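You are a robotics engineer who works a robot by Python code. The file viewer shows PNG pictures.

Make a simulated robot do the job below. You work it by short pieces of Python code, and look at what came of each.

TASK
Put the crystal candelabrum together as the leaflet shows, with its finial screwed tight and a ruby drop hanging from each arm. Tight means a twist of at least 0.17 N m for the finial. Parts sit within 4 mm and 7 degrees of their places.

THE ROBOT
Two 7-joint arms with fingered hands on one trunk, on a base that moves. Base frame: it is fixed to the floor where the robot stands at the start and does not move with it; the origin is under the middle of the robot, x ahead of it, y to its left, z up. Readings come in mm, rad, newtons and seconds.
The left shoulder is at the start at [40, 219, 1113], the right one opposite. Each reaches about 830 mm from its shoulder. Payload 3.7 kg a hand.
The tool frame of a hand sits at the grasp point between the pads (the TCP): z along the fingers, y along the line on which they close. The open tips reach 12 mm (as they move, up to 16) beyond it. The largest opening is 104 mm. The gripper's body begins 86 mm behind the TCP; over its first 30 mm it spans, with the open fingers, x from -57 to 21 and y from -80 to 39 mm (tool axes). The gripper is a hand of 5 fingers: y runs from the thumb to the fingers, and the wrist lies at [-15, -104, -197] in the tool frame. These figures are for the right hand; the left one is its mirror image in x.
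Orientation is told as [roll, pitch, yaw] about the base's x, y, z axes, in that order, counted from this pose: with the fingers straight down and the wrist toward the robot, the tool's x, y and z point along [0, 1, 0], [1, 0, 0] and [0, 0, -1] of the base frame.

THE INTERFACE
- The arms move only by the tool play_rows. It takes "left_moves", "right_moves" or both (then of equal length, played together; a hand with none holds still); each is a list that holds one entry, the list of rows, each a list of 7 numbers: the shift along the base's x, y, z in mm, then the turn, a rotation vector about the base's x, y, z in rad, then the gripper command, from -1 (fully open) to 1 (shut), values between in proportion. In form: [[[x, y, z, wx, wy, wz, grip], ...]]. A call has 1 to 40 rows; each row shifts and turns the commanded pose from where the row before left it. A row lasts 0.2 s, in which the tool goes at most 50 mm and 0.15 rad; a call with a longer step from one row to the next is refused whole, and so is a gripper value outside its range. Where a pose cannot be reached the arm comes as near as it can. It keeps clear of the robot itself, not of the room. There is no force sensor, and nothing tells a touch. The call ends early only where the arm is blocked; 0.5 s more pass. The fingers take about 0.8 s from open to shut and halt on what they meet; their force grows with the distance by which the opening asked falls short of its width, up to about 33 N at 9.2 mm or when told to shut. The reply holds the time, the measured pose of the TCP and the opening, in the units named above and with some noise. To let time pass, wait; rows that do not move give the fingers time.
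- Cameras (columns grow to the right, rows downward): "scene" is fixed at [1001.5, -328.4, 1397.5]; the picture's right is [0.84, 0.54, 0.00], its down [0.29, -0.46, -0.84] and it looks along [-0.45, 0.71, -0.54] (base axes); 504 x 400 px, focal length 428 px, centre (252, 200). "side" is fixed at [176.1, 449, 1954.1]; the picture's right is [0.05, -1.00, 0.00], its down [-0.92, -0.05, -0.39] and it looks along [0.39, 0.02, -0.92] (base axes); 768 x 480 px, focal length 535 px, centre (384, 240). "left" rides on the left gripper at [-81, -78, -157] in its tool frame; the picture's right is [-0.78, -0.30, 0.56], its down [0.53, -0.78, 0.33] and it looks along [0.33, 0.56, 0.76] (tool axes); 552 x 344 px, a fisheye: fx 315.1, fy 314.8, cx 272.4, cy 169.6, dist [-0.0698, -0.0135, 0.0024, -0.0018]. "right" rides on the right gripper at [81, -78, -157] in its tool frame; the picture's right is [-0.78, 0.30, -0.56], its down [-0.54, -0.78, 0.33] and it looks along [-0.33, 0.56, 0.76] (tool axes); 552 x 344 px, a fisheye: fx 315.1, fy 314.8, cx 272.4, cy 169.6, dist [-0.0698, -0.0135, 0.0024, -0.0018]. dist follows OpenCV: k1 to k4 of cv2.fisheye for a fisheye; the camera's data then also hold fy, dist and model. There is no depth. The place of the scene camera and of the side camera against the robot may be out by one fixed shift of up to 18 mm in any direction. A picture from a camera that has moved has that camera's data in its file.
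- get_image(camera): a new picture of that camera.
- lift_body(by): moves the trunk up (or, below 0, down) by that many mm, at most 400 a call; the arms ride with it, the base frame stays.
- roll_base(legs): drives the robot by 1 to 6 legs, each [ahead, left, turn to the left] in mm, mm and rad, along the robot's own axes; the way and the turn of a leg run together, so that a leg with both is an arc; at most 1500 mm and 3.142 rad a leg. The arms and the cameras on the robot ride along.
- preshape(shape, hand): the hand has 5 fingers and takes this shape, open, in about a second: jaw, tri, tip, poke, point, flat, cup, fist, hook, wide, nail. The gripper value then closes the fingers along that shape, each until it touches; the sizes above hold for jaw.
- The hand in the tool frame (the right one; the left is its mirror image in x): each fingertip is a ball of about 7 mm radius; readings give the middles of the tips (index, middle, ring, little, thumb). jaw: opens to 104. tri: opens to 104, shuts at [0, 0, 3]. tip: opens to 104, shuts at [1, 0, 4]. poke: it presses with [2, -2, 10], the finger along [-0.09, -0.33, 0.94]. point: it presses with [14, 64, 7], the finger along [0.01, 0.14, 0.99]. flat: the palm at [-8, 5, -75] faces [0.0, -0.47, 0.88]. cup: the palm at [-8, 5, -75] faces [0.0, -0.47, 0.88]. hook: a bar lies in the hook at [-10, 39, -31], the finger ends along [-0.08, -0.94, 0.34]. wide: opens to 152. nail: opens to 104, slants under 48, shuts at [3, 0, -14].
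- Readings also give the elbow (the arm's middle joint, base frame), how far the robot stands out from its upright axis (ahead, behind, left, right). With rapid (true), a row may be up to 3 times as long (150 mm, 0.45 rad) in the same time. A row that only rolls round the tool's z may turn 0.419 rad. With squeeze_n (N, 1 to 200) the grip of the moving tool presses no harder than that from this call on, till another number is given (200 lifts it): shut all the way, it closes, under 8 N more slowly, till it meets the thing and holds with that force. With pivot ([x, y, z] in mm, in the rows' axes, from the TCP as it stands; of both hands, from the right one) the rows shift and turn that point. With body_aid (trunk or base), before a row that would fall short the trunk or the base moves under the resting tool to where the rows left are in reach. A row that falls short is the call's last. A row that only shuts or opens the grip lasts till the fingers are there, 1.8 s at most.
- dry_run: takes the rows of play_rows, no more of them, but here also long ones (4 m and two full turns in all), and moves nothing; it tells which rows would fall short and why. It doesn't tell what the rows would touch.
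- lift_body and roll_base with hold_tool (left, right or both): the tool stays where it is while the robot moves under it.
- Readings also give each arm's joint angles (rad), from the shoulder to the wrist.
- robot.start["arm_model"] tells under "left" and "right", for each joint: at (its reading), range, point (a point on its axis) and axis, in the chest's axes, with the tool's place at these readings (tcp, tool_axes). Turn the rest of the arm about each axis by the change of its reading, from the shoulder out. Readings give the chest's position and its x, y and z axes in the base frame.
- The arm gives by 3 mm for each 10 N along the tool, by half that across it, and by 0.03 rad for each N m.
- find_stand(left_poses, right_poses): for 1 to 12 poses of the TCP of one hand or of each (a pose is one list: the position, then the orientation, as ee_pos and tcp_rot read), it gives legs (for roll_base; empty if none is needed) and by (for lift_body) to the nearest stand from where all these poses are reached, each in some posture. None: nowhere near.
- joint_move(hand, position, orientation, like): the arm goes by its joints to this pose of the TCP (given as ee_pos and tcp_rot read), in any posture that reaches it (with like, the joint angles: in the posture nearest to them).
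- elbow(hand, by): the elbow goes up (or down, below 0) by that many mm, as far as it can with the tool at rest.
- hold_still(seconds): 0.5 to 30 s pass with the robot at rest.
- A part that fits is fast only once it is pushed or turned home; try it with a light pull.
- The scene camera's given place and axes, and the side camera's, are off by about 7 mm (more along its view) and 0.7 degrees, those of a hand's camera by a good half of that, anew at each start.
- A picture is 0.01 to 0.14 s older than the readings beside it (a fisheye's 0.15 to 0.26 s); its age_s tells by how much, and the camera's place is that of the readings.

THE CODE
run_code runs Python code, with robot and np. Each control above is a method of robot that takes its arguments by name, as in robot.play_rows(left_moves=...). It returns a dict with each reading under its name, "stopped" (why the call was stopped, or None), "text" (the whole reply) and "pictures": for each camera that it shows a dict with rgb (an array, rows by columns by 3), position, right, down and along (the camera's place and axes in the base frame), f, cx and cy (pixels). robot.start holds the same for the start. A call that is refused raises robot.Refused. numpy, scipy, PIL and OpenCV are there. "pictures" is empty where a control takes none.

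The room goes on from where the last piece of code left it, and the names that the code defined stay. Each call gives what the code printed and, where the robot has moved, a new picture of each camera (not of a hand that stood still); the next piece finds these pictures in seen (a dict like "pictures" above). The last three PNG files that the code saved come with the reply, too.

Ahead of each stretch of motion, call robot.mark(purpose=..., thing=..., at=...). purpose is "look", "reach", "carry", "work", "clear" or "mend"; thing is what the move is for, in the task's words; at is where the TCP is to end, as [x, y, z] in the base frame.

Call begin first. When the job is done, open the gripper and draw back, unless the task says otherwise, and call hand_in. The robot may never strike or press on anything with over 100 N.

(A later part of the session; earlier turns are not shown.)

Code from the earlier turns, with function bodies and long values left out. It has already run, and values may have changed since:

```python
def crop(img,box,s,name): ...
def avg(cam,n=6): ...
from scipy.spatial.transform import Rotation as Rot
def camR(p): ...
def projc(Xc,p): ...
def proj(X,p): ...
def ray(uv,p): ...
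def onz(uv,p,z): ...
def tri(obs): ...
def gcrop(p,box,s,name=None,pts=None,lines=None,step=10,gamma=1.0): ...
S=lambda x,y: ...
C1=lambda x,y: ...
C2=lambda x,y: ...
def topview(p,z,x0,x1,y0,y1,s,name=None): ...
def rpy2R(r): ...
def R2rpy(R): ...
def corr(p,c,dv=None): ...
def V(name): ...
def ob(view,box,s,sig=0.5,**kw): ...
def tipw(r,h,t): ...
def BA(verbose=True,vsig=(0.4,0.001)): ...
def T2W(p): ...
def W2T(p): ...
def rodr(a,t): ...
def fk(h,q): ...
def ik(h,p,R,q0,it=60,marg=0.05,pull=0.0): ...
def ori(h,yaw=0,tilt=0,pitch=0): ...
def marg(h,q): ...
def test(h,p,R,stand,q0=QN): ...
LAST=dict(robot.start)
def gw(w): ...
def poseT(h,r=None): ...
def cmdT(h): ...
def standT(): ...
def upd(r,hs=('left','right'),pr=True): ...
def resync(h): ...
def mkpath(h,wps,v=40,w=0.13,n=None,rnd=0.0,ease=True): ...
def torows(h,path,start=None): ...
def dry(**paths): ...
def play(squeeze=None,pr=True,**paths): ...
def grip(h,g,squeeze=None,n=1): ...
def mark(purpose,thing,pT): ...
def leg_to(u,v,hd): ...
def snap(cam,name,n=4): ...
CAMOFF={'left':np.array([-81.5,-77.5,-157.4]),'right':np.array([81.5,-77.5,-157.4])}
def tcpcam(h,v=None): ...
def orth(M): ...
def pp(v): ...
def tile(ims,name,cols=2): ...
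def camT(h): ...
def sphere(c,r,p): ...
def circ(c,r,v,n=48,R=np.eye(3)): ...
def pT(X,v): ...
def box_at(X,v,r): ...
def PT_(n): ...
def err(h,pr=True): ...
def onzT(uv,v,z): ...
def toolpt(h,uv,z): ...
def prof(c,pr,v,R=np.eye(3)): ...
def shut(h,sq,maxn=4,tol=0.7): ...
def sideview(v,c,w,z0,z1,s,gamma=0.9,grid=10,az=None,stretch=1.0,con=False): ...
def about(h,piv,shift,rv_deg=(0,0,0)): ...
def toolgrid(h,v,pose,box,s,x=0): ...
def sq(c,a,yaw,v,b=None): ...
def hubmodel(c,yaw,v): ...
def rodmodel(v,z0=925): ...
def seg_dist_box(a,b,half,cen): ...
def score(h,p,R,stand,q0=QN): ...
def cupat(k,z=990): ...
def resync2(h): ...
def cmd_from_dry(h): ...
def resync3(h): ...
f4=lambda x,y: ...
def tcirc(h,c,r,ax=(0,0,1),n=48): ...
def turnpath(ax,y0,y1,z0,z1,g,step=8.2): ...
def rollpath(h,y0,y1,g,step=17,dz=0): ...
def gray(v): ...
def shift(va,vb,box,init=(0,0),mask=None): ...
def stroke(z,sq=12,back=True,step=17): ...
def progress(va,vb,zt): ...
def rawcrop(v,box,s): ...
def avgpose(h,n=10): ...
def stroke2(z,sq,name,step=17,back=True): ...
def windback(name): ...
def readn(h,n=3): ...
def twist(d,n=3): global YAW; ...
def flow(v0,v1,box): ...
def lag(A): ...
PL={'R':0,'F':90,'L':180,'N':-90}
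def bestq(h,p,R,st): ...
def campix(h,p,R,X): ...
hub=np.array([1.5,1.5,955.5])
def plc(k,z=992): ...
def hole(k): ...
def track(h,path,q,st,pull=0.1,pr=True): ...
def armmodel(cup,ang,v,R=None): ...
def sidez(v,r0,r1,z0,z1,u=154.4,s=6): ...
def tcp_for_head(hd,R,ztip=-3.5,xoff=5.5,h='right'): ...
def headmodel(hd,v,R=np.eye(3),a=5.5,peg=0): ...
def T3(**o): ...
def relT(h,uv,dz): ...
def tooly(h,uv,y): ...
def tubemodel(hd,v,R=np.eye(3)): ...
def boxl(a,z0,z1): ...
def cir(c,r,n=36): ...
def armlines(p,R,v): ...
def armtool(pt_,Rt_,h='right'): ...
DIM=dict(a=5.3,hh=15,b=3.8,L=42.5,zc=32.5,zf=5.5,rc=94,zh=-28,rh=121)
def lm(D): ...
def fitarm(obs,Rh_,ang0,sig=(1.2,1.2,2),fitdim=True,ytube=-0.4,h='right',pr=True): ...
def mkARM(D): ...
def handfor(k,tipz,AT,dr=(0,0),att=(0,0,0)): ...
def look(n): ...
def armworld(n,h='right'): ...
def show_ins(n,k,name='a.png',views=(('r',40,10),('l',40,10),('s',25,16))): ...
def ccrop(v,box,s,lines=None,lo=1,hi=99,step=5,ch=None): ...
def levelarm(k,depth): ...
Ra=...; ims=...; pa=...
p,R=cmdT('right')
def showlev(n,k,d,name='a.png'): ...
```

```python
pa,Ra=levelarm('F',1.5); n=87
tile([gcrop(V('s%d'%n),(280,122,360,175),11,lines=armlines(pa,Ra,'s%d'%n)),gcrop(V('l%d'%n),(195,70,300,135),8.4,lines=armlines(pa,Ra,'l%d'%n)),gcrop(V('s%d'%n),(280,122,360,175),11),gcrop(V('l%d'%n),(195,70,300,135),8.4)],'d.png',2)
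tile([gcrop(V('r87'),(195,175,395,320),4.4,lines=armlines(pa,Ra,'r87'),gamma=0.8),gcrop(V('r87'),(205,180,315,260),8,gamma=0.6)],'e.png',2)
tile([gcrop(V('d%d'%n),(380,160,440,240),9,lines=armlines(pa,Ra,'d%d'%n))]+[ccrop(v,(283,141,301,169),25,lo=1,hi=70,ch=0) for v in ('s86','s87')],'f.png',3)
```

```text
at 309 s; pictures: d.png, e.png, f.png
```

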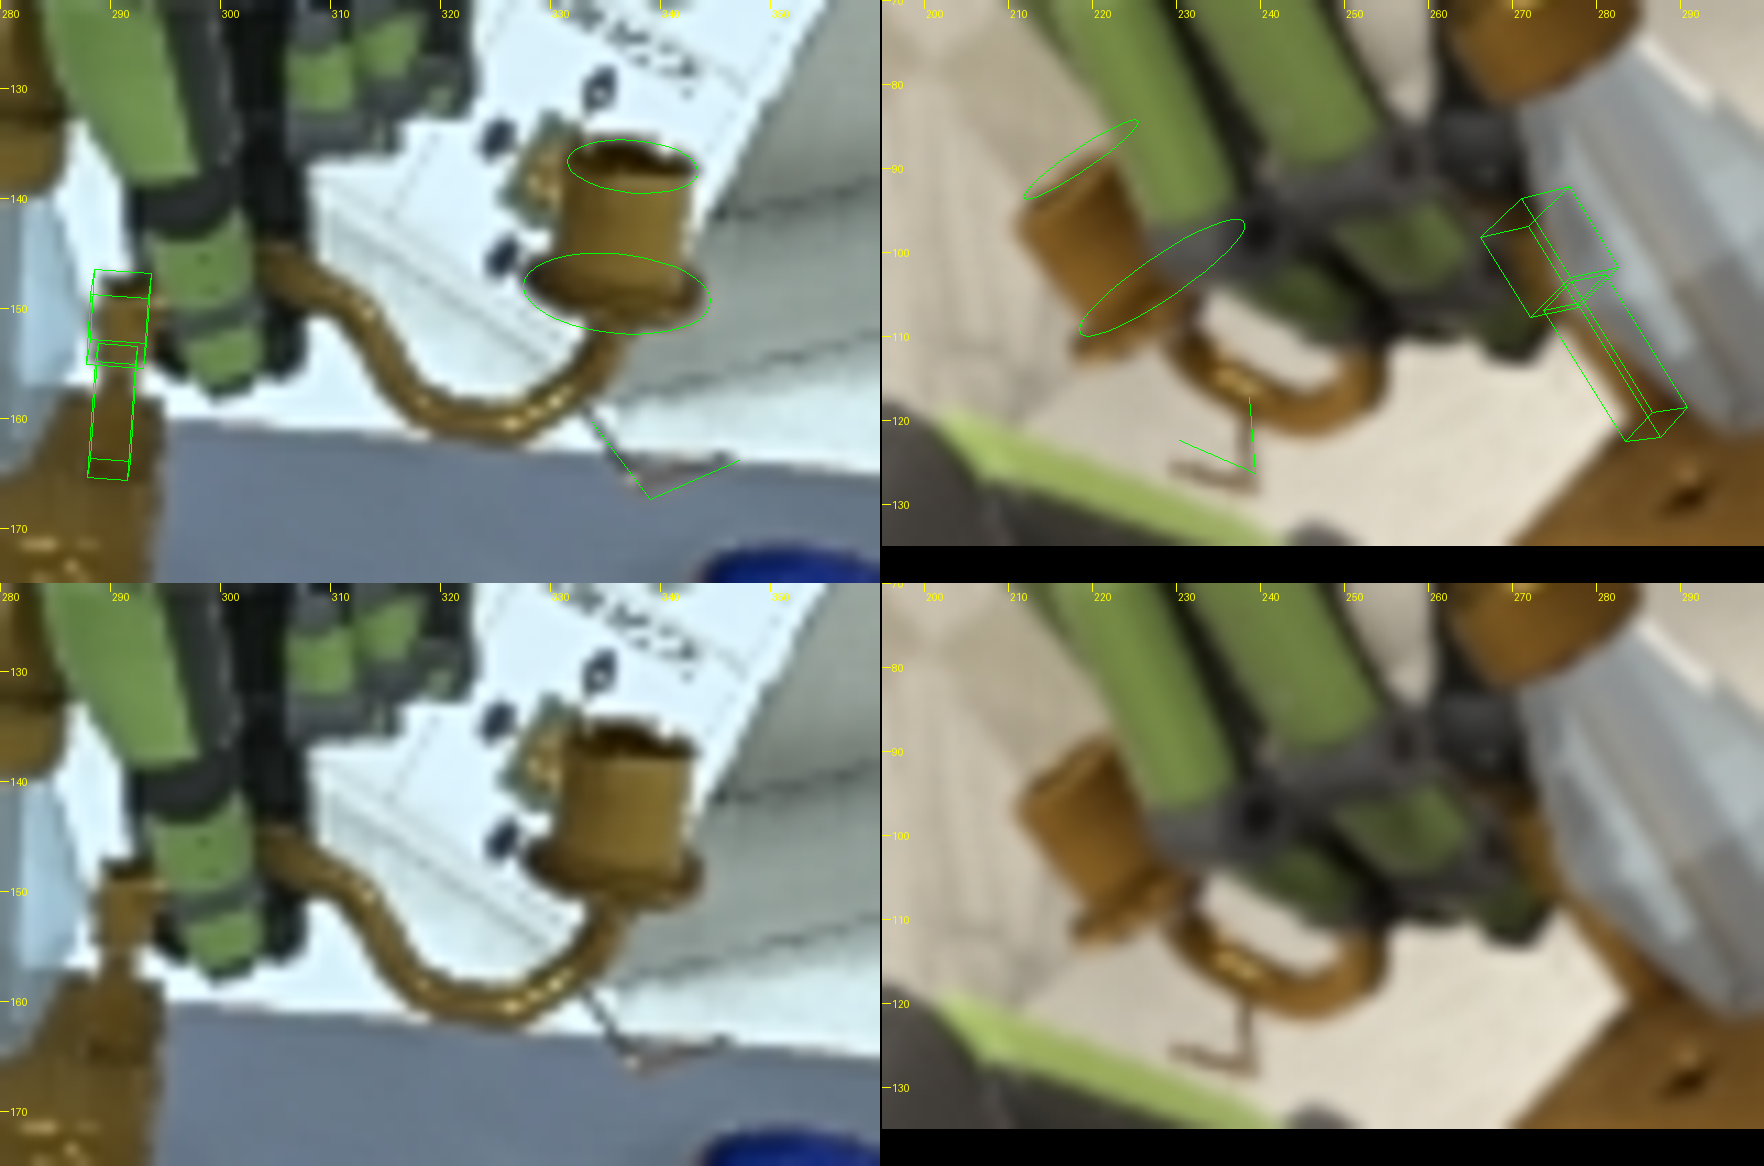

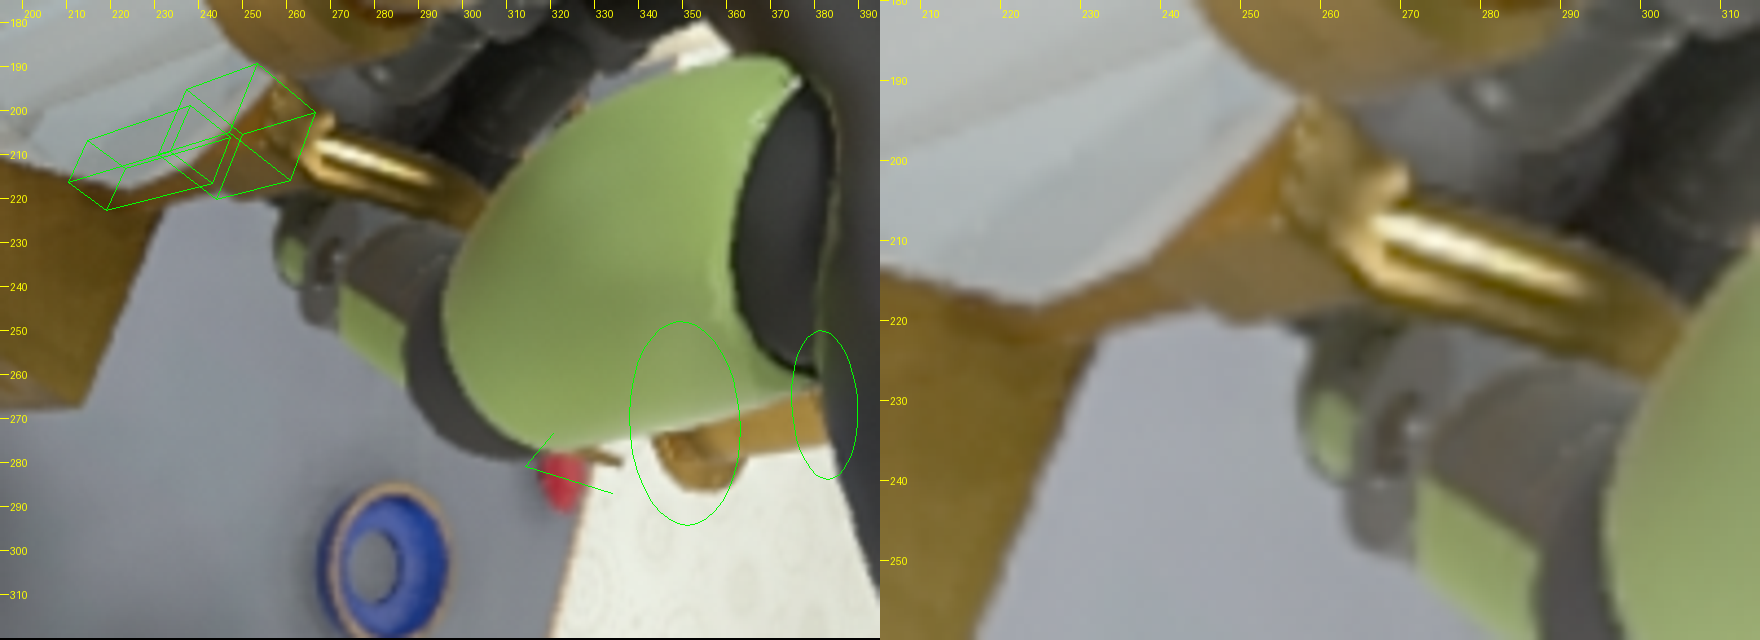

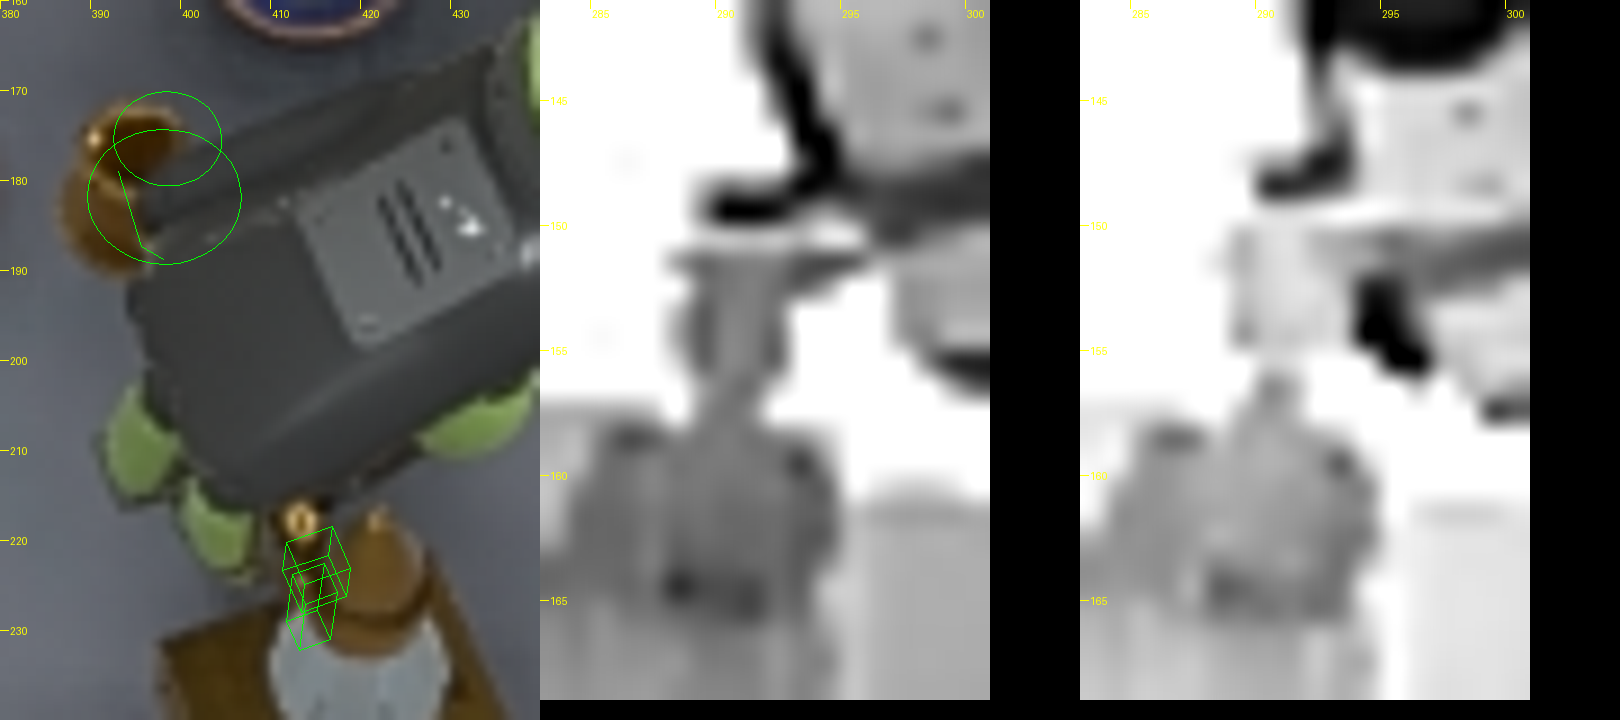

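```python
cupX,res=T3(d87=(394.2,176.2),s87=(336.8,136.3),l87=(217,92)); print(cupX,res)
print(T3(d87=(394.4,183),s87=(335.6,148),l87=(227,106.5)))
STn=standT(); qL=np.array(LAST['left_joint angles'])
for yaw in (-45,-55,-65,-75):
    for tilt in (10,20,30):
        for pitch in (0,8):
            R=ori('left',yaw,tilt,pitch); p=cupX+[0,0,-7]; s,q=score('left',p,R,STn)
            print(yaw,tilt,pitch,round(s,2),q,(p+R@[15,-104,-197]).round(),(p+R@CAMOFF['left']).round())
```

```text
[ 118.9    8.9 1024.6] [[1.0, 0.7], [0.5, -0.1], [-1.1, 0.4]]
(array([118.9,   8.5, 997.7]), [[0.7, 0.4], [0.2, 0.1], [-0.9, 0.3]])
-45 10 0 0.54 [ 1.37  0.14 -0.91  1.03  1.22 -1.34  0.01] [  80.  117. 1209.] [  27.   26. 1187.]
-45 10 8 0.61 [ 1.28  0.21 -0.87  1.19  1.19 -1.23  0.03] [  62.  135. 1193.] [  11.   42. 1174.]
-45 20 0 0.52 [ 1.36  0.11 -0.83  0.9   1.33 -1.36 -0.05] [ 103.  140. 1198.] [  48.   48. 1193.]
-45 20 8 0.59 [ 1.27  0.19 -0.79  1.07  1.33 -1.25 -0.05] [  86.  157. 1181.] [  31.   64. 1181.]
-45 30 0 0.48 [ 1.35  0.08 -0.74  0.75  1.42 -1.39 -0.12] [ 124.  161. 1181.] [  70.   69. 1195.]
-45 30 8 0.55 [ 1.26  0.15 -0.71  0.92  1.45 -1.29 -0.13] [ 109.  177. 1165.] [  53.   86. 1182.]
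-55 10 0 0.49 [ 1.4   0.09 -0.88  0.89  1.33 -1.37 -0.25] [  99.  122. 1209.] [  31.   42. 1187.]
-55 10 8 0.57 [ 1.31  0.17 -0.84  1.05  1.33 -1.27 -0.24] [  85.  143. 1193.] [  18.   61. 1174.]
-55 20 0 0.43 [ 1.42  0.03 -0.79  0.68  1.4  -1.43 -0.33] [ 126.  141. 1198.] [  56.   59. 1193.]
-55 20 8 0.52 [ 1.32  0.12 -0.76  0.87  1.45 -1.33 -0.32] [ 112.  161. 1181.] [  42.   79. 1181.]
-55 30 0 0.28 [ 1.49 -0.07 -0.63  0.32  1.41 -1.49 -0.48] [ 151.  158. 1181.] [  81.   77. 1195.]
-55 30 8 0.45 [ 1.36  0.05 -0.66  0.62  1.52 -1.41 -0.42] [ 138.  176. 1165.] [  67.   97. 1182.]
-65 10 0 0.43 [ 1.45  0.02 -0.85  0.7   1.4  -1.44 -0.51] [ 119.  124. 1209.] [  38.   57. 1187.]
-65 10 8 0.51 [ 1.36  0.11 -0.81  0.87  1.45 -1.35 -0.5 ] [ 109.  147. 1193.] [  29.   77. 1174.]
-65 20 0 0.1 [ 1.59 -0.16 -0.63  0.14  1.34 -1.51 -0.75] [ 149.  138. 1198.] [  66.   70. 1193.]
-65 20 8 0.42 [ 1.41  0.02 -0.71  0.57  1.5  -1.45 -0.62] [ 139.  159. 1181.] [  56.   91. 1181.]
-65 30 0 -0.23 [ 1.59 -0.15 -0.65  0.05  1.45 -1.57 -0.73] [ 176.  150. 1181.] [  94.   83. 1195.]
-65 30 8 -0.15 [ 1.58 -0.13 -0.52  0.05  1.44 -1.53 -0.84] [ 167.  170. 1165.] [  83.  104. 1182.]
-75 10 0 0.31 [ 1.54 -0.09 -0.79  0.38  1.42 -1.51 -0.83] [ 139.  122. 1209.] [  48.   70. 1187.]
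-75 10 8 0.42 [ 1.43  0.02 -0.77  0.61  1.51 -1.45 -0.78] [ 133.  147. 1193.] [  42.   92. 1174.]
-75 20 0 -0.23 [ 1.62 -0.18 -0.71  0.05  1.43 -1.59 -0.93] [ 171.  130. 1198.] [  77.   78. 1193.]
-75 20 8 -0.14 [ 1.6  -0.16 -0.6   0.05  1.45 -1.55 -1.02] [ 164.  154. 1181.] [  71.  101. 1181.]
-75 30 0 -0.46 [ 1.6  -0.16 -0.7   0.05  1.49 -1.67 -0.85] [ 200.  138. 1181.] [ 107.   86. 1195.]
-75 30 8 -0.38 [ 1.57 -0.13 -0.63  0.05  1.54 -1.64 -0.93] [ 194.  159. 1165.] [ 101.  109. 1182.]
at 309 s; pictures: none, as the robot has not moved
```

```python
RLc=ori('left',-64,14,0); pc=cupX+[0,0,-7]+RLc@[0,1,0]
pathL=mkpath('left',[([20,175,1045],ori('left',-52,12,14),gw(40)),([125,75,1075],ori('left',-62,14,2),gw(38)),(pc+[5,4,38],RLc,gw(38))],v=26,w=0.08,rnd=1.2)
print(len(pathL),[np.round(a[0]) for a in pathL]); print(dry(left=pathL+[(pc+[0,0,15],RLc,gw(38)),(pc,RLc,gw(38)),(pc-[0,0,25],RLc,gw(24))]))
print(cmd_from_dry('left'),cmdT('left')[0],poseT('left')[0])
```

```text
17 [array([-122.,  178.,  988.]), array([-105.,  177.,  995.]), array([ -82.,  177., 1004.]), array([ -59.,  176., 1013.]), array([ -36.,  176., 1023.]), array([ -13.,  174., 1032.]), array([   9.,  170., 1040.]), array([  29.,  161., 1047.]), array([  48.,  147., 1053.]), array([  66.,  131., 1058.]), array([  83.,  114., 1063.]), array([ 100.,   97., 1067.]), array([ 113.,   79., 1069.]), array([ 121.,   58., 1067.]), array([ 124.,   35., 1062.]), array([ 124.,   18., 1057.]), array([ 124.,   12., 1056.])]
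every row is in reach
left fingertips at the last pose, as now bent (base frame): [[740.0, 439.0, 991.0], [751.0, 452.0, 987.0], [743.0, 498.0, 1041.0], [751.0, 509.0, 1044.0], [702.0, 482.0, 990.0]]
[-128.05  177.63  985.75] [-128.05  177.63  985.75] [-127.67  181.41  986.  ]
at 309 s; pictures: scene, side
```

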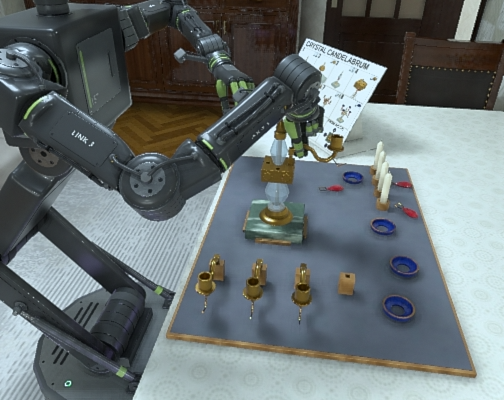

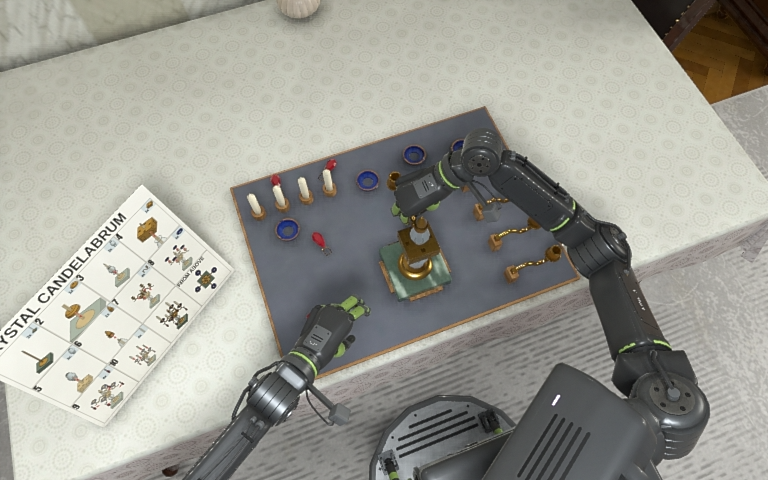

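```python
pathL=mkpath('left',[([30,180,1045],ori('left',-52,12,14),gw(40)),([138,85,1075],ori('left',-62,14,2),gw(38)),(pc+[7,4,36],RLc,gw(38))],v=24,w=0.08,rnd=1.2)
mark('mend','arm',pc); play(left=pathL); err('left'); upd(LAST,('right',)); print(LAST['right_fingertips'])
look(88)
print(flow('s87','s88',(310,150,346,170)))
gcrop(V('l88'),(200,130,400,330),4.5,'a.png',lines=[circ(cupX,12.3,'l88'),circ(cupX+[0,0,-27],17.5,'l88')],gamma=0.8)
gcrop(V('s88'),(270,70,380,180),8,'b.png')
```

```text
t=313.4 left T [ 128.95   12.12 1052.1 ] d [ 2.61  0.12 -1.5 ] drot [-0.25 -0.02  0.21] w 38.8 q [ 1.74 -0.01 -1.71  0.42  2.35 -1.3  -0.66] elb [-143.  235. 1204.] chest 1160.8
left cam-based TCP [ 129.33   13.21 1052.03] err [ 2.99  1.21 -1.57] [-0.24 -0.04  0.25]
t=313.4 right T [ 45.28   0.17 985.5 ] d [ 3.92 -1.44  1.03] drot [ 0.02  0.1  -0.65] w 0.0 q [ 1.14  0.37 -0.78  1.44  1.42 -1.47 -0.81] elb [-176. -283. 1040.] chest 1160.8
[[10.1, 5.1, 2.8], [-7.0, 0.8, 0.8], [-24.3, -4.1, -65.6], [-37.1, -4.5, -70.6], [2.3, -2.3, 1.3]]
(array([-0.23, -0.09], dtype=float32), 0.968)
at 313 s; pictures: scene, left, side, a.png, b.png
```

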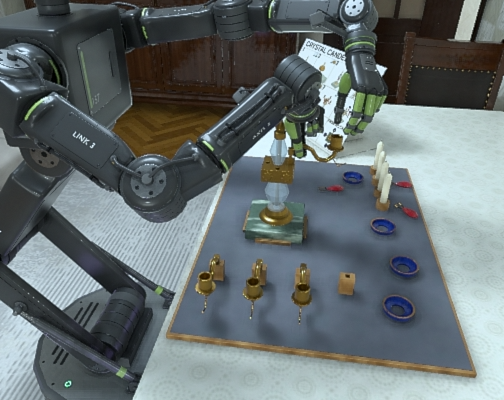

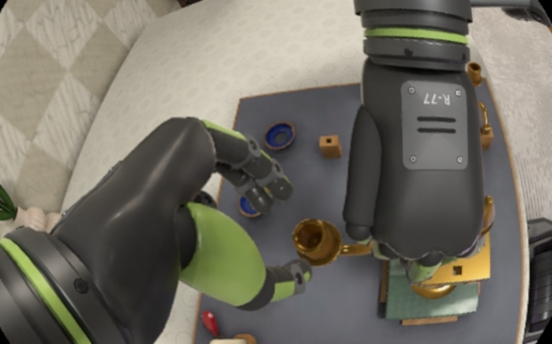

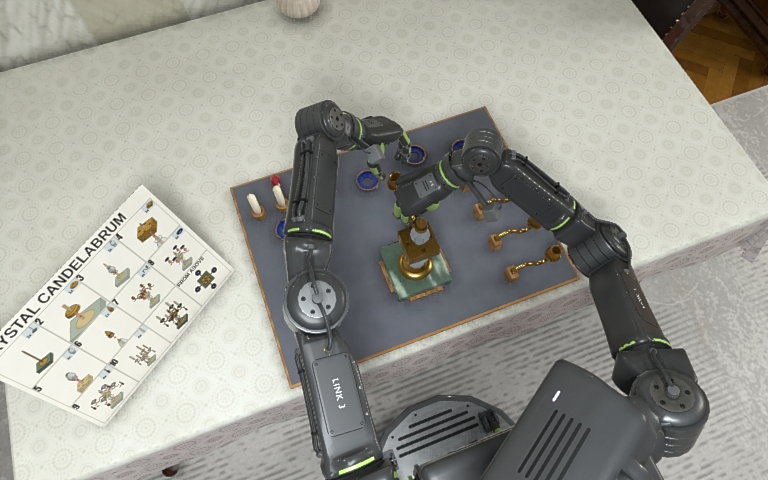

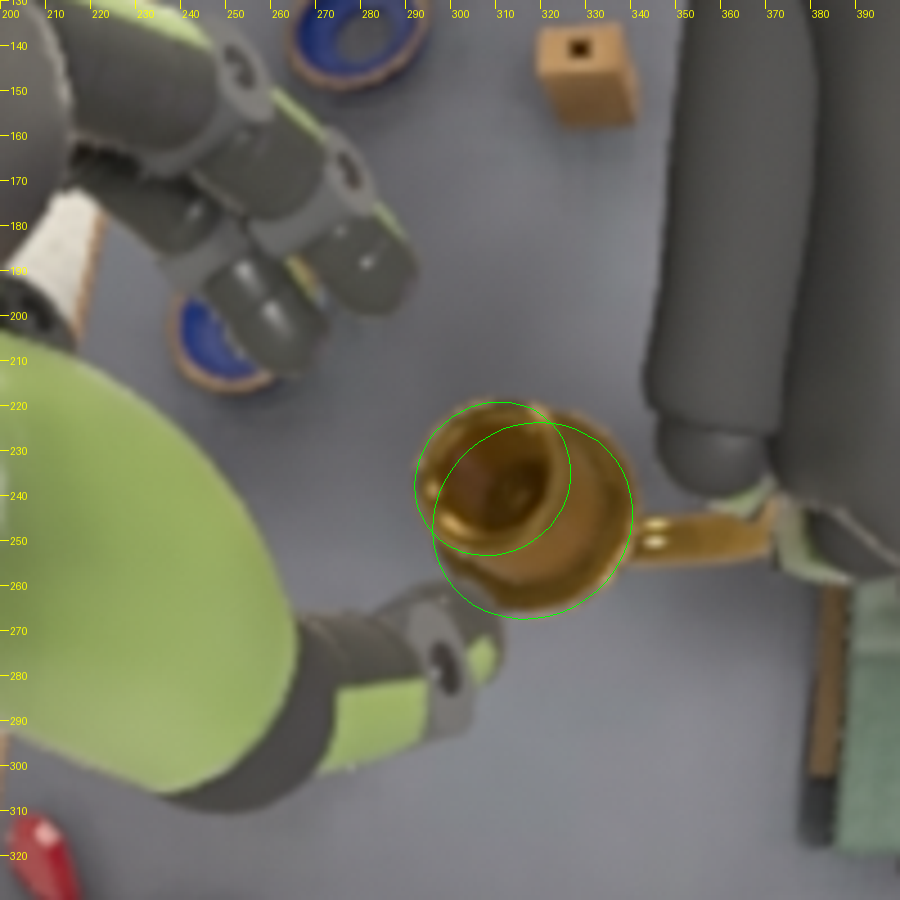

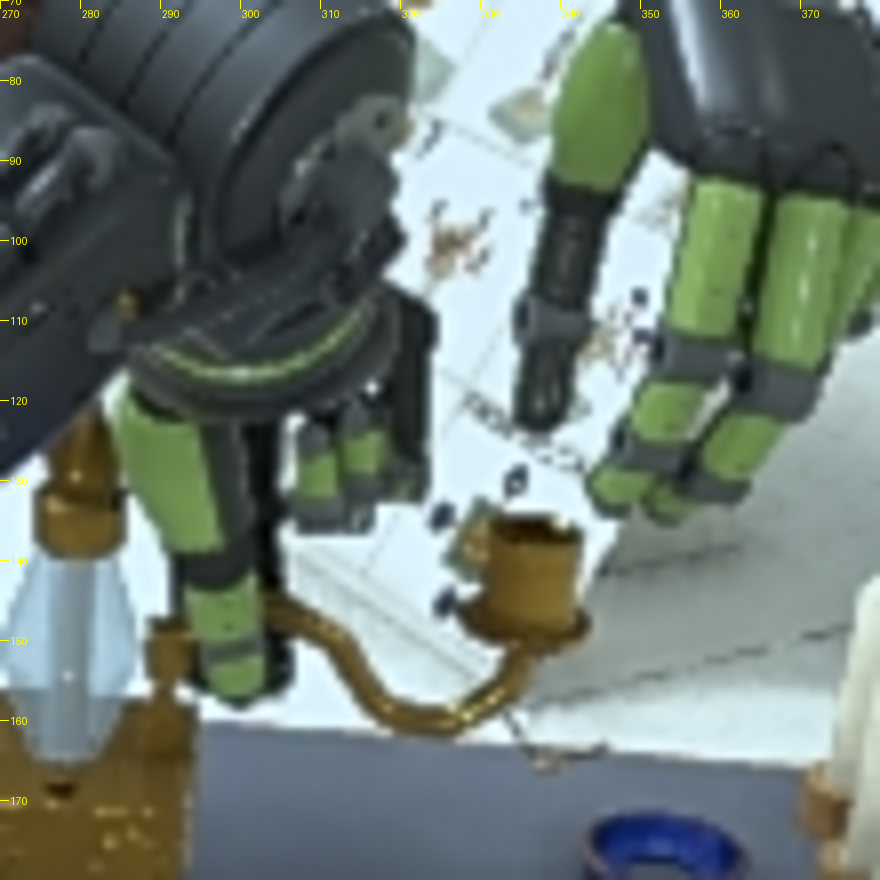

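```python
p,R=cmdT('left'); pc=p+[-9.2,-5.4,-34.4]
play(left=mkpath('left',[(p+[-8.5,-5,-14],R,gw(37)),(pc,R,gw(36))],v=9,rnd=0.3)); err('left'); print(LAST['left_fingertips'])
look(89); print(flow('s88','s89',(310,150,334,166)))
t=toolpt('left',(270,220),-7)
gcrop(V('l89'),(220,150,360,300),6,'a.png',lines=[tcirc('left',cmdT('left')[1].T@np.array([0,0,10.5])+[0,-1,3.5],12.3,ax=cmdT('left')[1].T@np.array([0,0,1.])),tcirc('left',cmdT('left')[1].T@np.array([0,0,-16.5])+[0,-1,3.5],17.5,ax=cmdT('left')[1].T@np.array([0,0,1.]))],gamma=0.8)
gcrop(V('s89'),(270,90,380,180),8,'b.png')
```

```text
t=315.8 left T [ 116.99    7.37 1020.6 ] d [-0.15  0.77  1.4 ] drot [-0.22 -0.07  0.32] w 36.7 q [ 1.7   0.09 -1.71  0.65  2.3  -1.17 -0.58] elb [-139.  267. 1189.] chest 1160.8
left cam-based TCP [ 116.88    8.94 1019.91] err [-0.26  2.33  0.71] [-0.27 -0.01  0.27]
[[-9.2, 25.4, 4.2], [7.4, 24.7, 4.0], [24.8, -7.4, -56.4], [36.5, -7.8, -61.6], [-0.3, -26.9, 2.9]]
(array([0.31, 0.2 ], dtype=float32), 0.961)
at 316 s; pictures: scene, left, side, a.png, b.png
```

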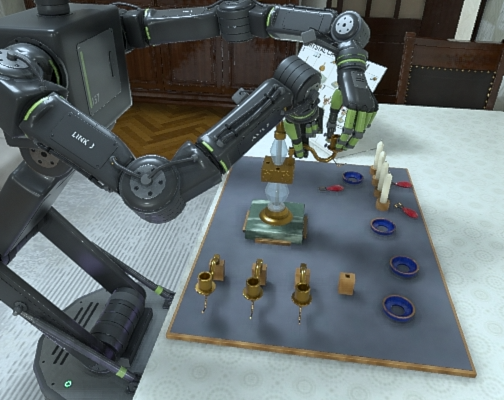

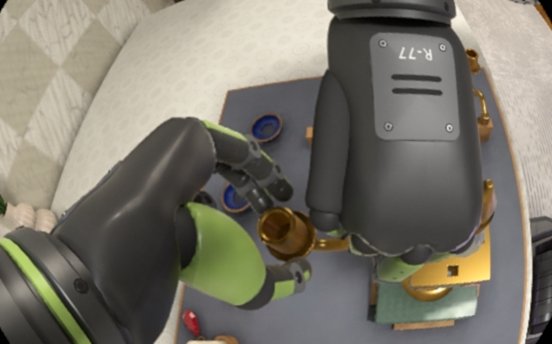

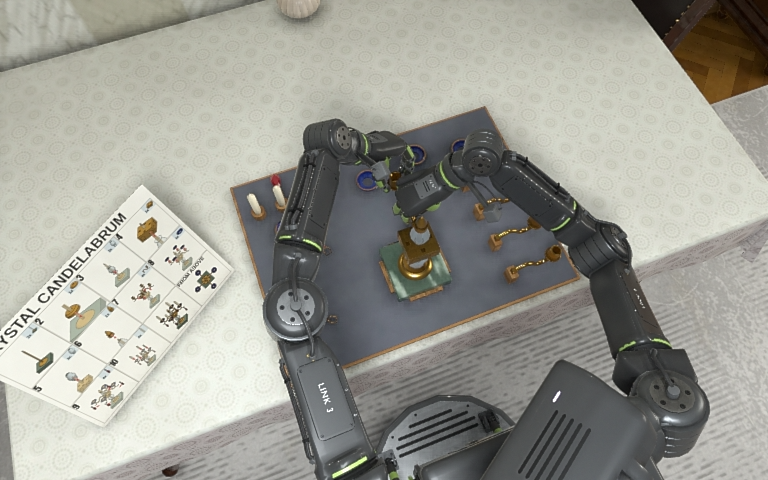

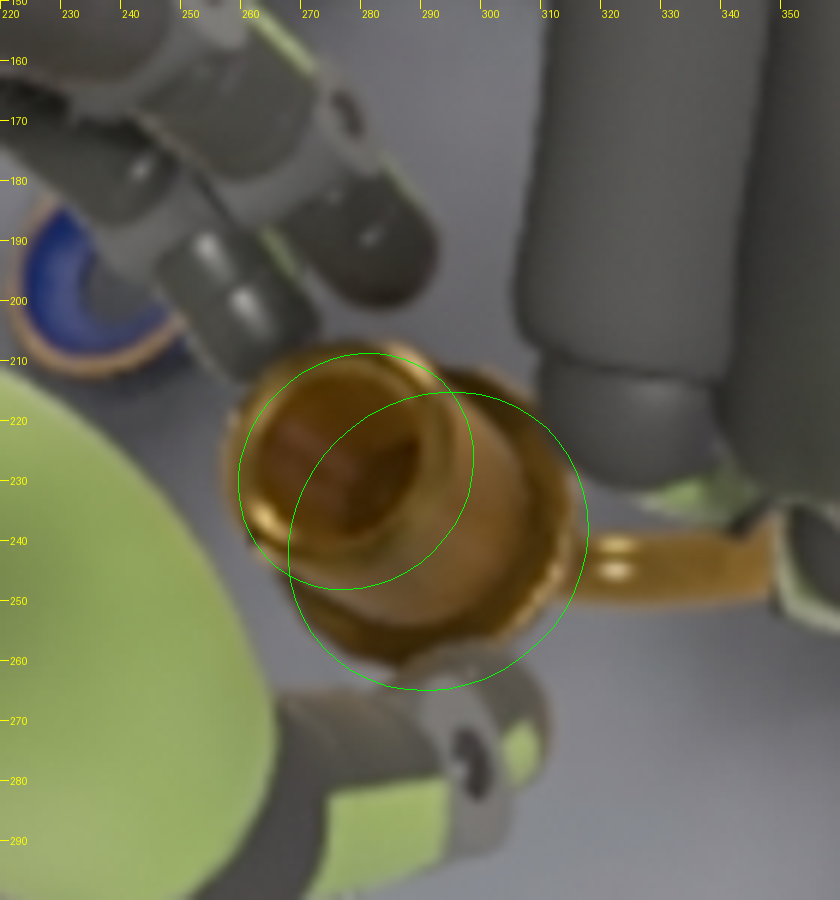

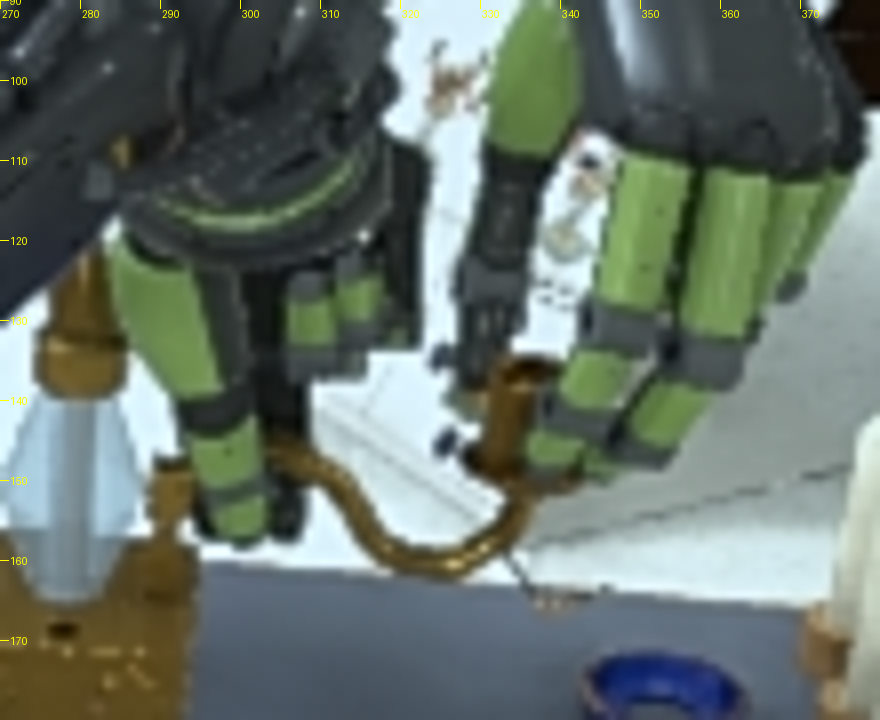

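```python
o=relT('left',(276.3,226),4.5); print(o, relT('left',(276.3,226),6))
p,R=cmdT('left'); pc=p+[o[0],o[1],0]+[1.2,-0.5,-2.0]; print(pc)
play(left=mkpath('left',[(pc,R,gw(30))],n=2),pr=False)
shut('left',22); err('left'); upd(LAST,('right',)); print(LAST['right_fingertips'])
look(90); print(flow('s89','s90',(310,150,334,166)))
gcrop(V('l90'),(220,150,360,300),6,'a.png',gamma=0.8)
gcrop(V('s90'),(270,90,380,180),8,'b.png')
```

```text
[ 1.71 -1.69  4.5 ] [ 1.1  -1.23  6.  ]
[ 120.05    4.41 1017.2 ]
widths [14.2, 12.0, 12.5] [[-9.3, 10.7, 4.2], [8.1, 12.7, 3.7], [24.7, -3.5, -66.4], [37.5, -5.1, -70.7], [-0.1, -18.8, 2.8]]
t=319.3 left T [ 119.18    3.28 1017.5 ] d [-0.86 -1.13  0.3 ] drot [-0.3  -0.04  0.27] w 12.5 q [ 1.69  0.07 -1.7   0.61  2.3  -1.18 -0.6 ] elb [-135.  257. 1189.] chest 1160.4
left cam-based TCP [ 120.1     4.95 1016.85] err [ 0.05  0.53 -0.35] [-0.32 -0.08  0.32]
t=319.3 right T [ 43.8    0.29 984.2 ] d [ 2.44 -1.31 -0.27] drot [ 0.02  0.04 -0.31] w 0.0 q [ 1.14  0.37 -0.78  1.44  1.43 -1.47 -0.81] elb [-173. -283. 1039.] chest 1160.4
[[6.5, 4.8, 4.9], [-11.7, -1.2, 0.3], [-24.3, -4.1, -65.6], [-37.1, -4.5, -70.6], [-2.0, -0.2, -0.3]]
(array([0.17, 0.06], dtype=float32), 0.989)
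at 319 s; pictures: scene, left, side, a.png, b.png
```

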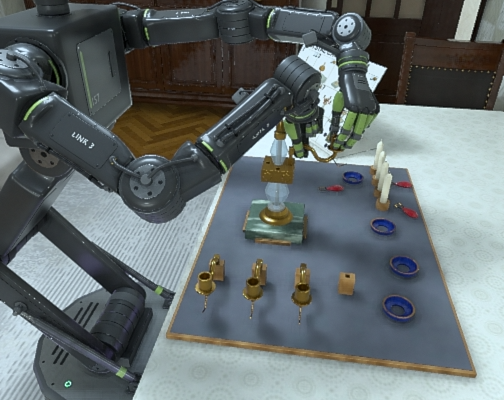

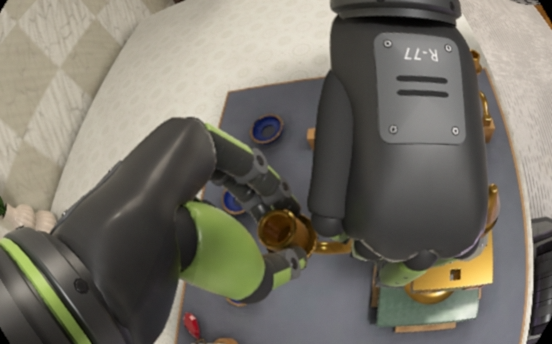

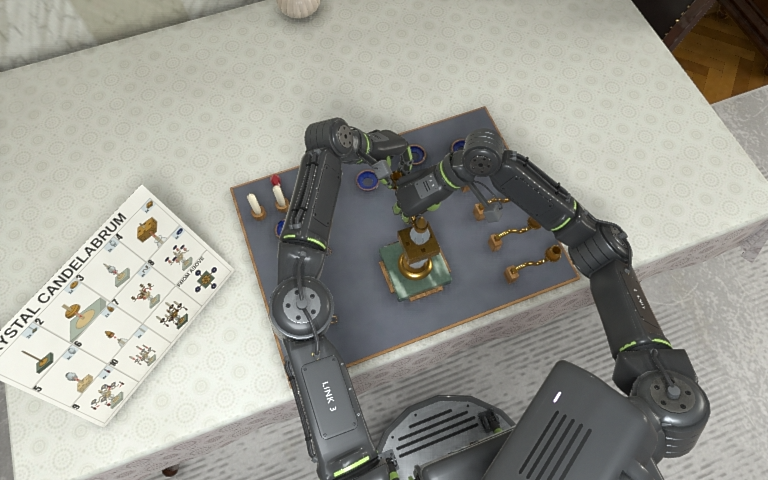

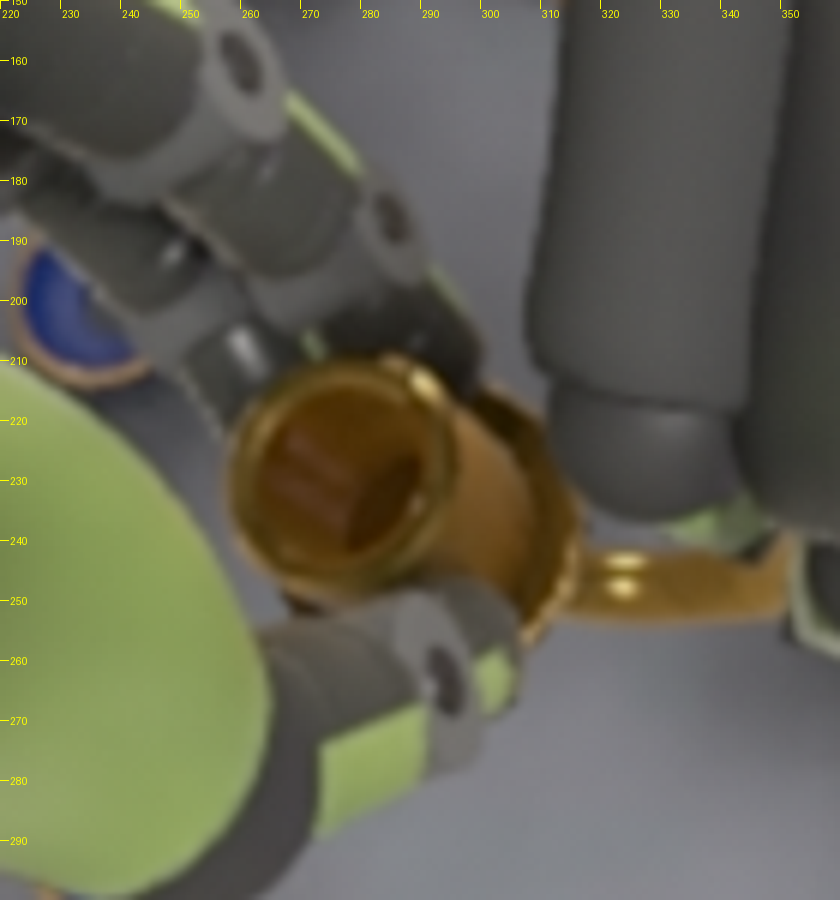

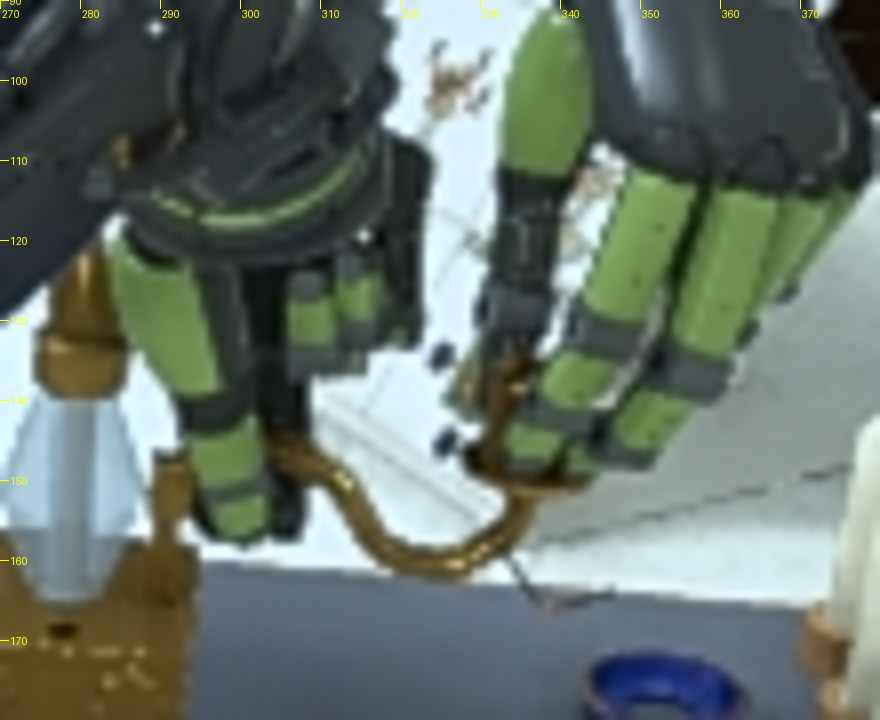

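```python
p,R=cmdT('right'); mark('mend','arm',p)
play(right=[(p,R,gw(12)),(p,R,gw(30))]); upd(LAST,('left',)); print(LAST['left_fingertips'])
look(91); print(flow('s90','s91',(310,150,334,166)))
pa,Ra=levelarm('F',1.5); Ra=Rot.from_euler('z',3,degrees=True).as_matrix()@Ra
tile([gcrop(V('r91'),(195,175,395,320),4.4,lines=armlines(pa,Ra,'r91'),gamma=0.8),gcrop(V('s91'),(280,122,360,175),11,lines=armlines(pa,Ra,'s91'))],'a.png',2)
tile([ccrop(v,(283,141,301,169),25,lo=1,hi=70,ch=0) for v in ('s86','s90','s91')],'b.png',3)
```

```text
t=321.4 right T [ 42.57   2.18 986.3 ] d [1.21 0.57 1.83] drot [-0.03 -0.13 -0.03] w 28.3 q [ 1.14  0.37 -0.78  1.45  1.42 -1.47 -0.81] elb [-175. -284. 1038.] chest 1160.7
t=321.4 left T [ 119.19    3.06 1017.4 ] d [-0.86 -1.35  0.2 ] drot [-0.3  -0.17  0.38] w 12.2 q [ 1.69  0.07 -1.7   0.61  2.3  -1.18 -0.6 ] elb [-142.  258. 1188.] chest 1160.7
[[-10.2, 11.5, 3.8], [8.1, 12.7, 3.7], [24.7, -3.5, -66.4], [37.5, -5.1, -70.7], [-0.1, -18.8, 2.8]]
(array([0.07, 0.11], dtype=float32), 0.984)
at 321 s; pictures: scene, right, side, a.png, b.png
```

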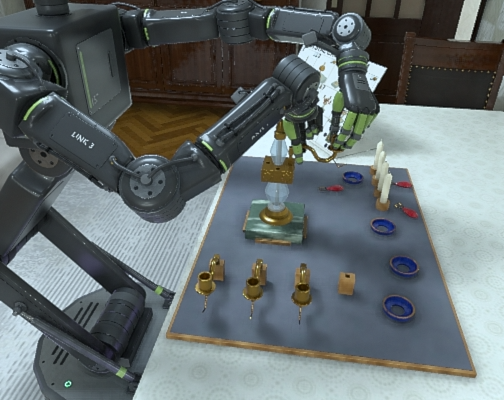

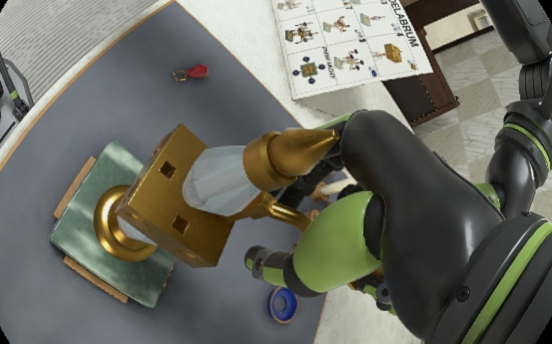

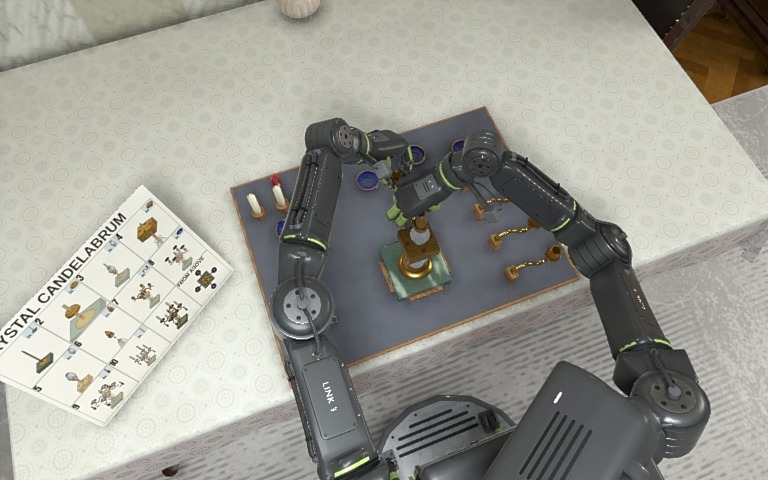

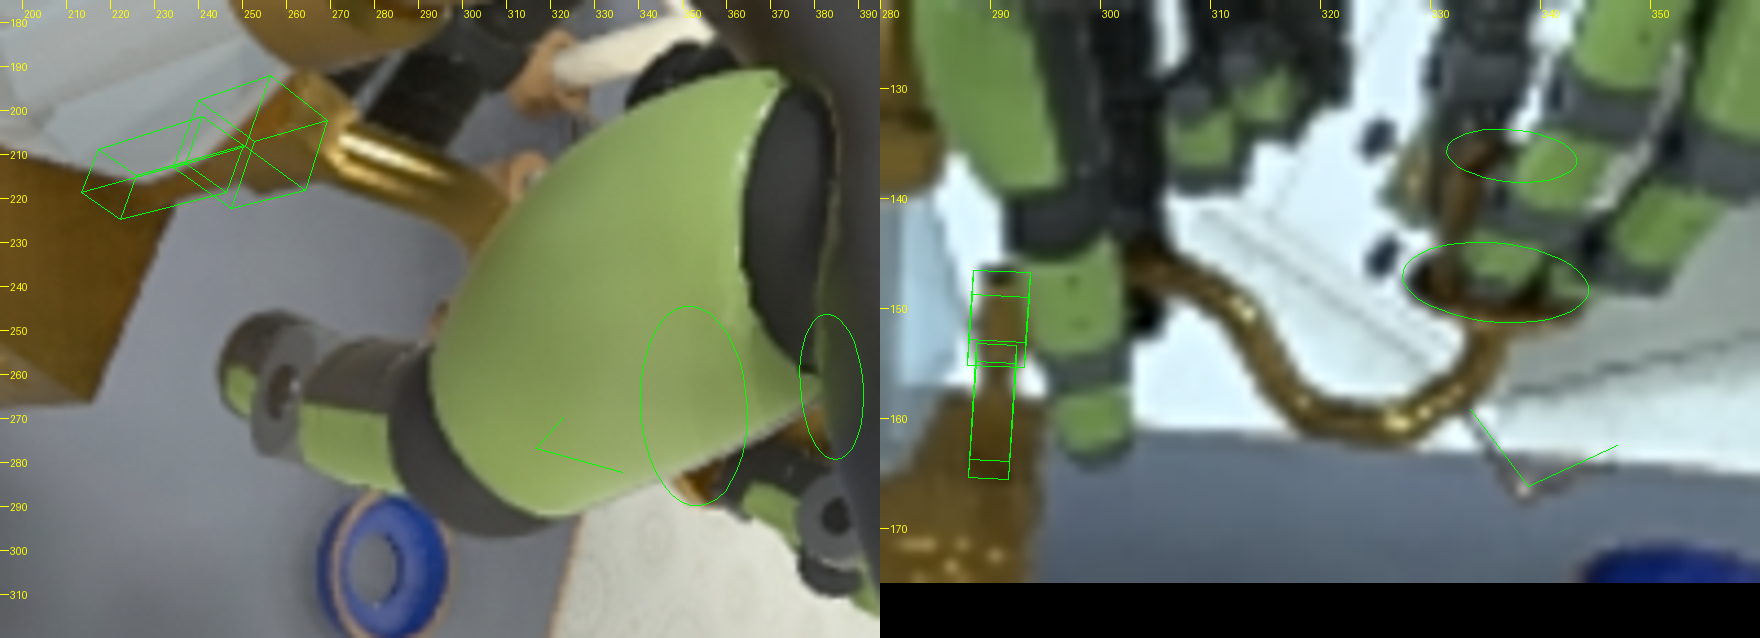

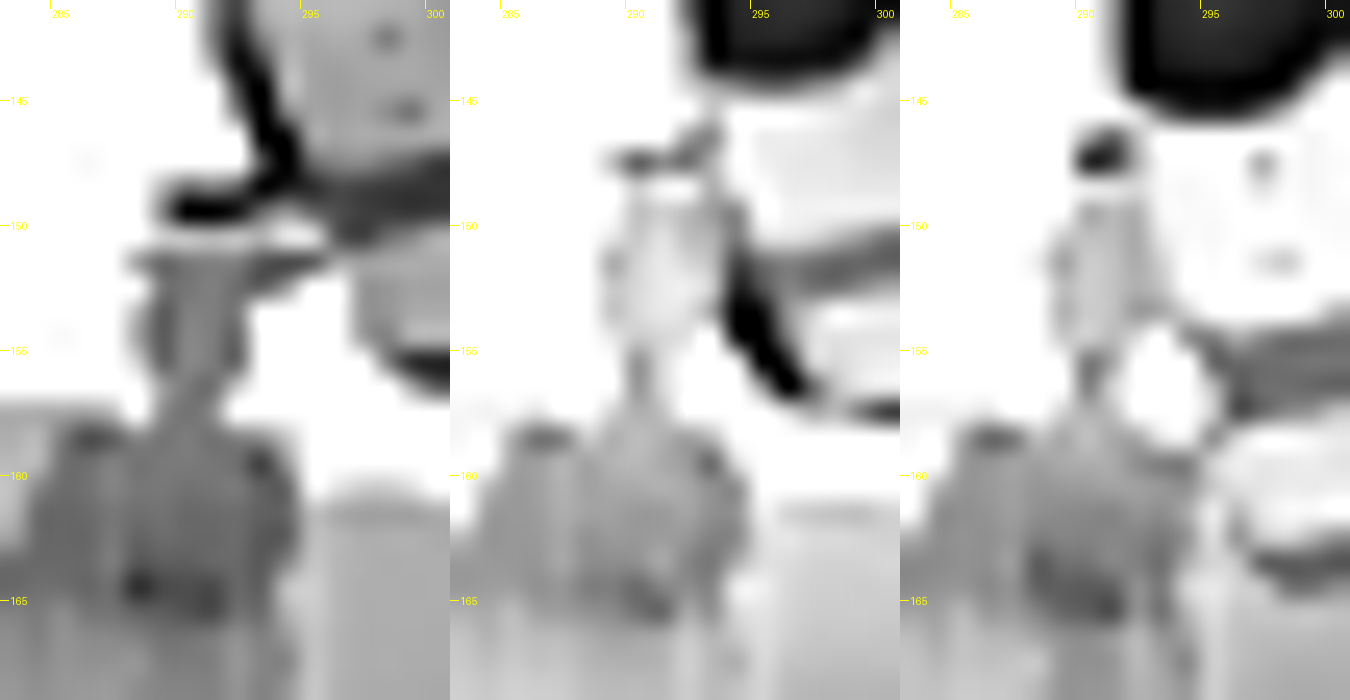

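```python
print(cmdT('left')); print(cmdT('right'))
print(poseT('left')); print(poseT('right'))
print(DIM)
```

```text
(array([ 120.05,    4.41, 1017.2 ]), array([[ 0.87,  0.44, -0.22],
       [ 0.43, -0.9 , -0.11],
       [-0.24,  0.  , -0.97]]))
(array([ 41.36,   1.6 , 984.47]), array([[-0.99, -0.04,  0.17],
       [-0.03,  1.  ,  0.06],
       [-0.17,  0.05, -0.98]]))
(array([ 119.19,    3.06, 1017.4 ]), array([[ 0.87,  0.44, -0.21],
       [ 0.43, -0.9 , -0.11],
       [-0.24,  0.01, -0.97]]))
(array([ 42.57,   2.18, 986.3 ]), array([[-0.98, -0.04,  0.17],
       [-0.03,  1.  ,  0.06],
       [-0.17,  0.05, -0.98]]))
{'a': np.float64(5.481894323559619), 'hh': np.float64(14.987286025438026), 'b': np.float64(3.885978687670863), 'L': np.float64(40.36677734697175), 'zc': np.float64(31.511696214956544), 'zf': np.float64(5.404942325758556), 'rc': np.float64(93.53980838400095), 'zh': np.float64(-28.160274088619843), 'rh': np.float64(120.92403929884141)}
at 321 s; pictures: none, as the robot has not moved
```

```python
look(92)
from PIL import Image
ims=[Image.fromarray(V(k+'92')['rgb']) for k in 'rlsd']
tile(ims,'a92.png',2)
show_ins(92,'F','b92.png')
```

```text
Traceback (most recent call last):
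  File "code142", line 3, in <module>
    ims=[Image.fromarray(V(k+'92')['rgb']) for k in 'rlsd']
         ~~~~~~~~~~~~~~~^^^^^^^^^^^^^^^^^^
TypeError: Cannot handle this data type: (1, 1, 3), <f8
at 321 s; pictures: none, as the robot has not moved
```

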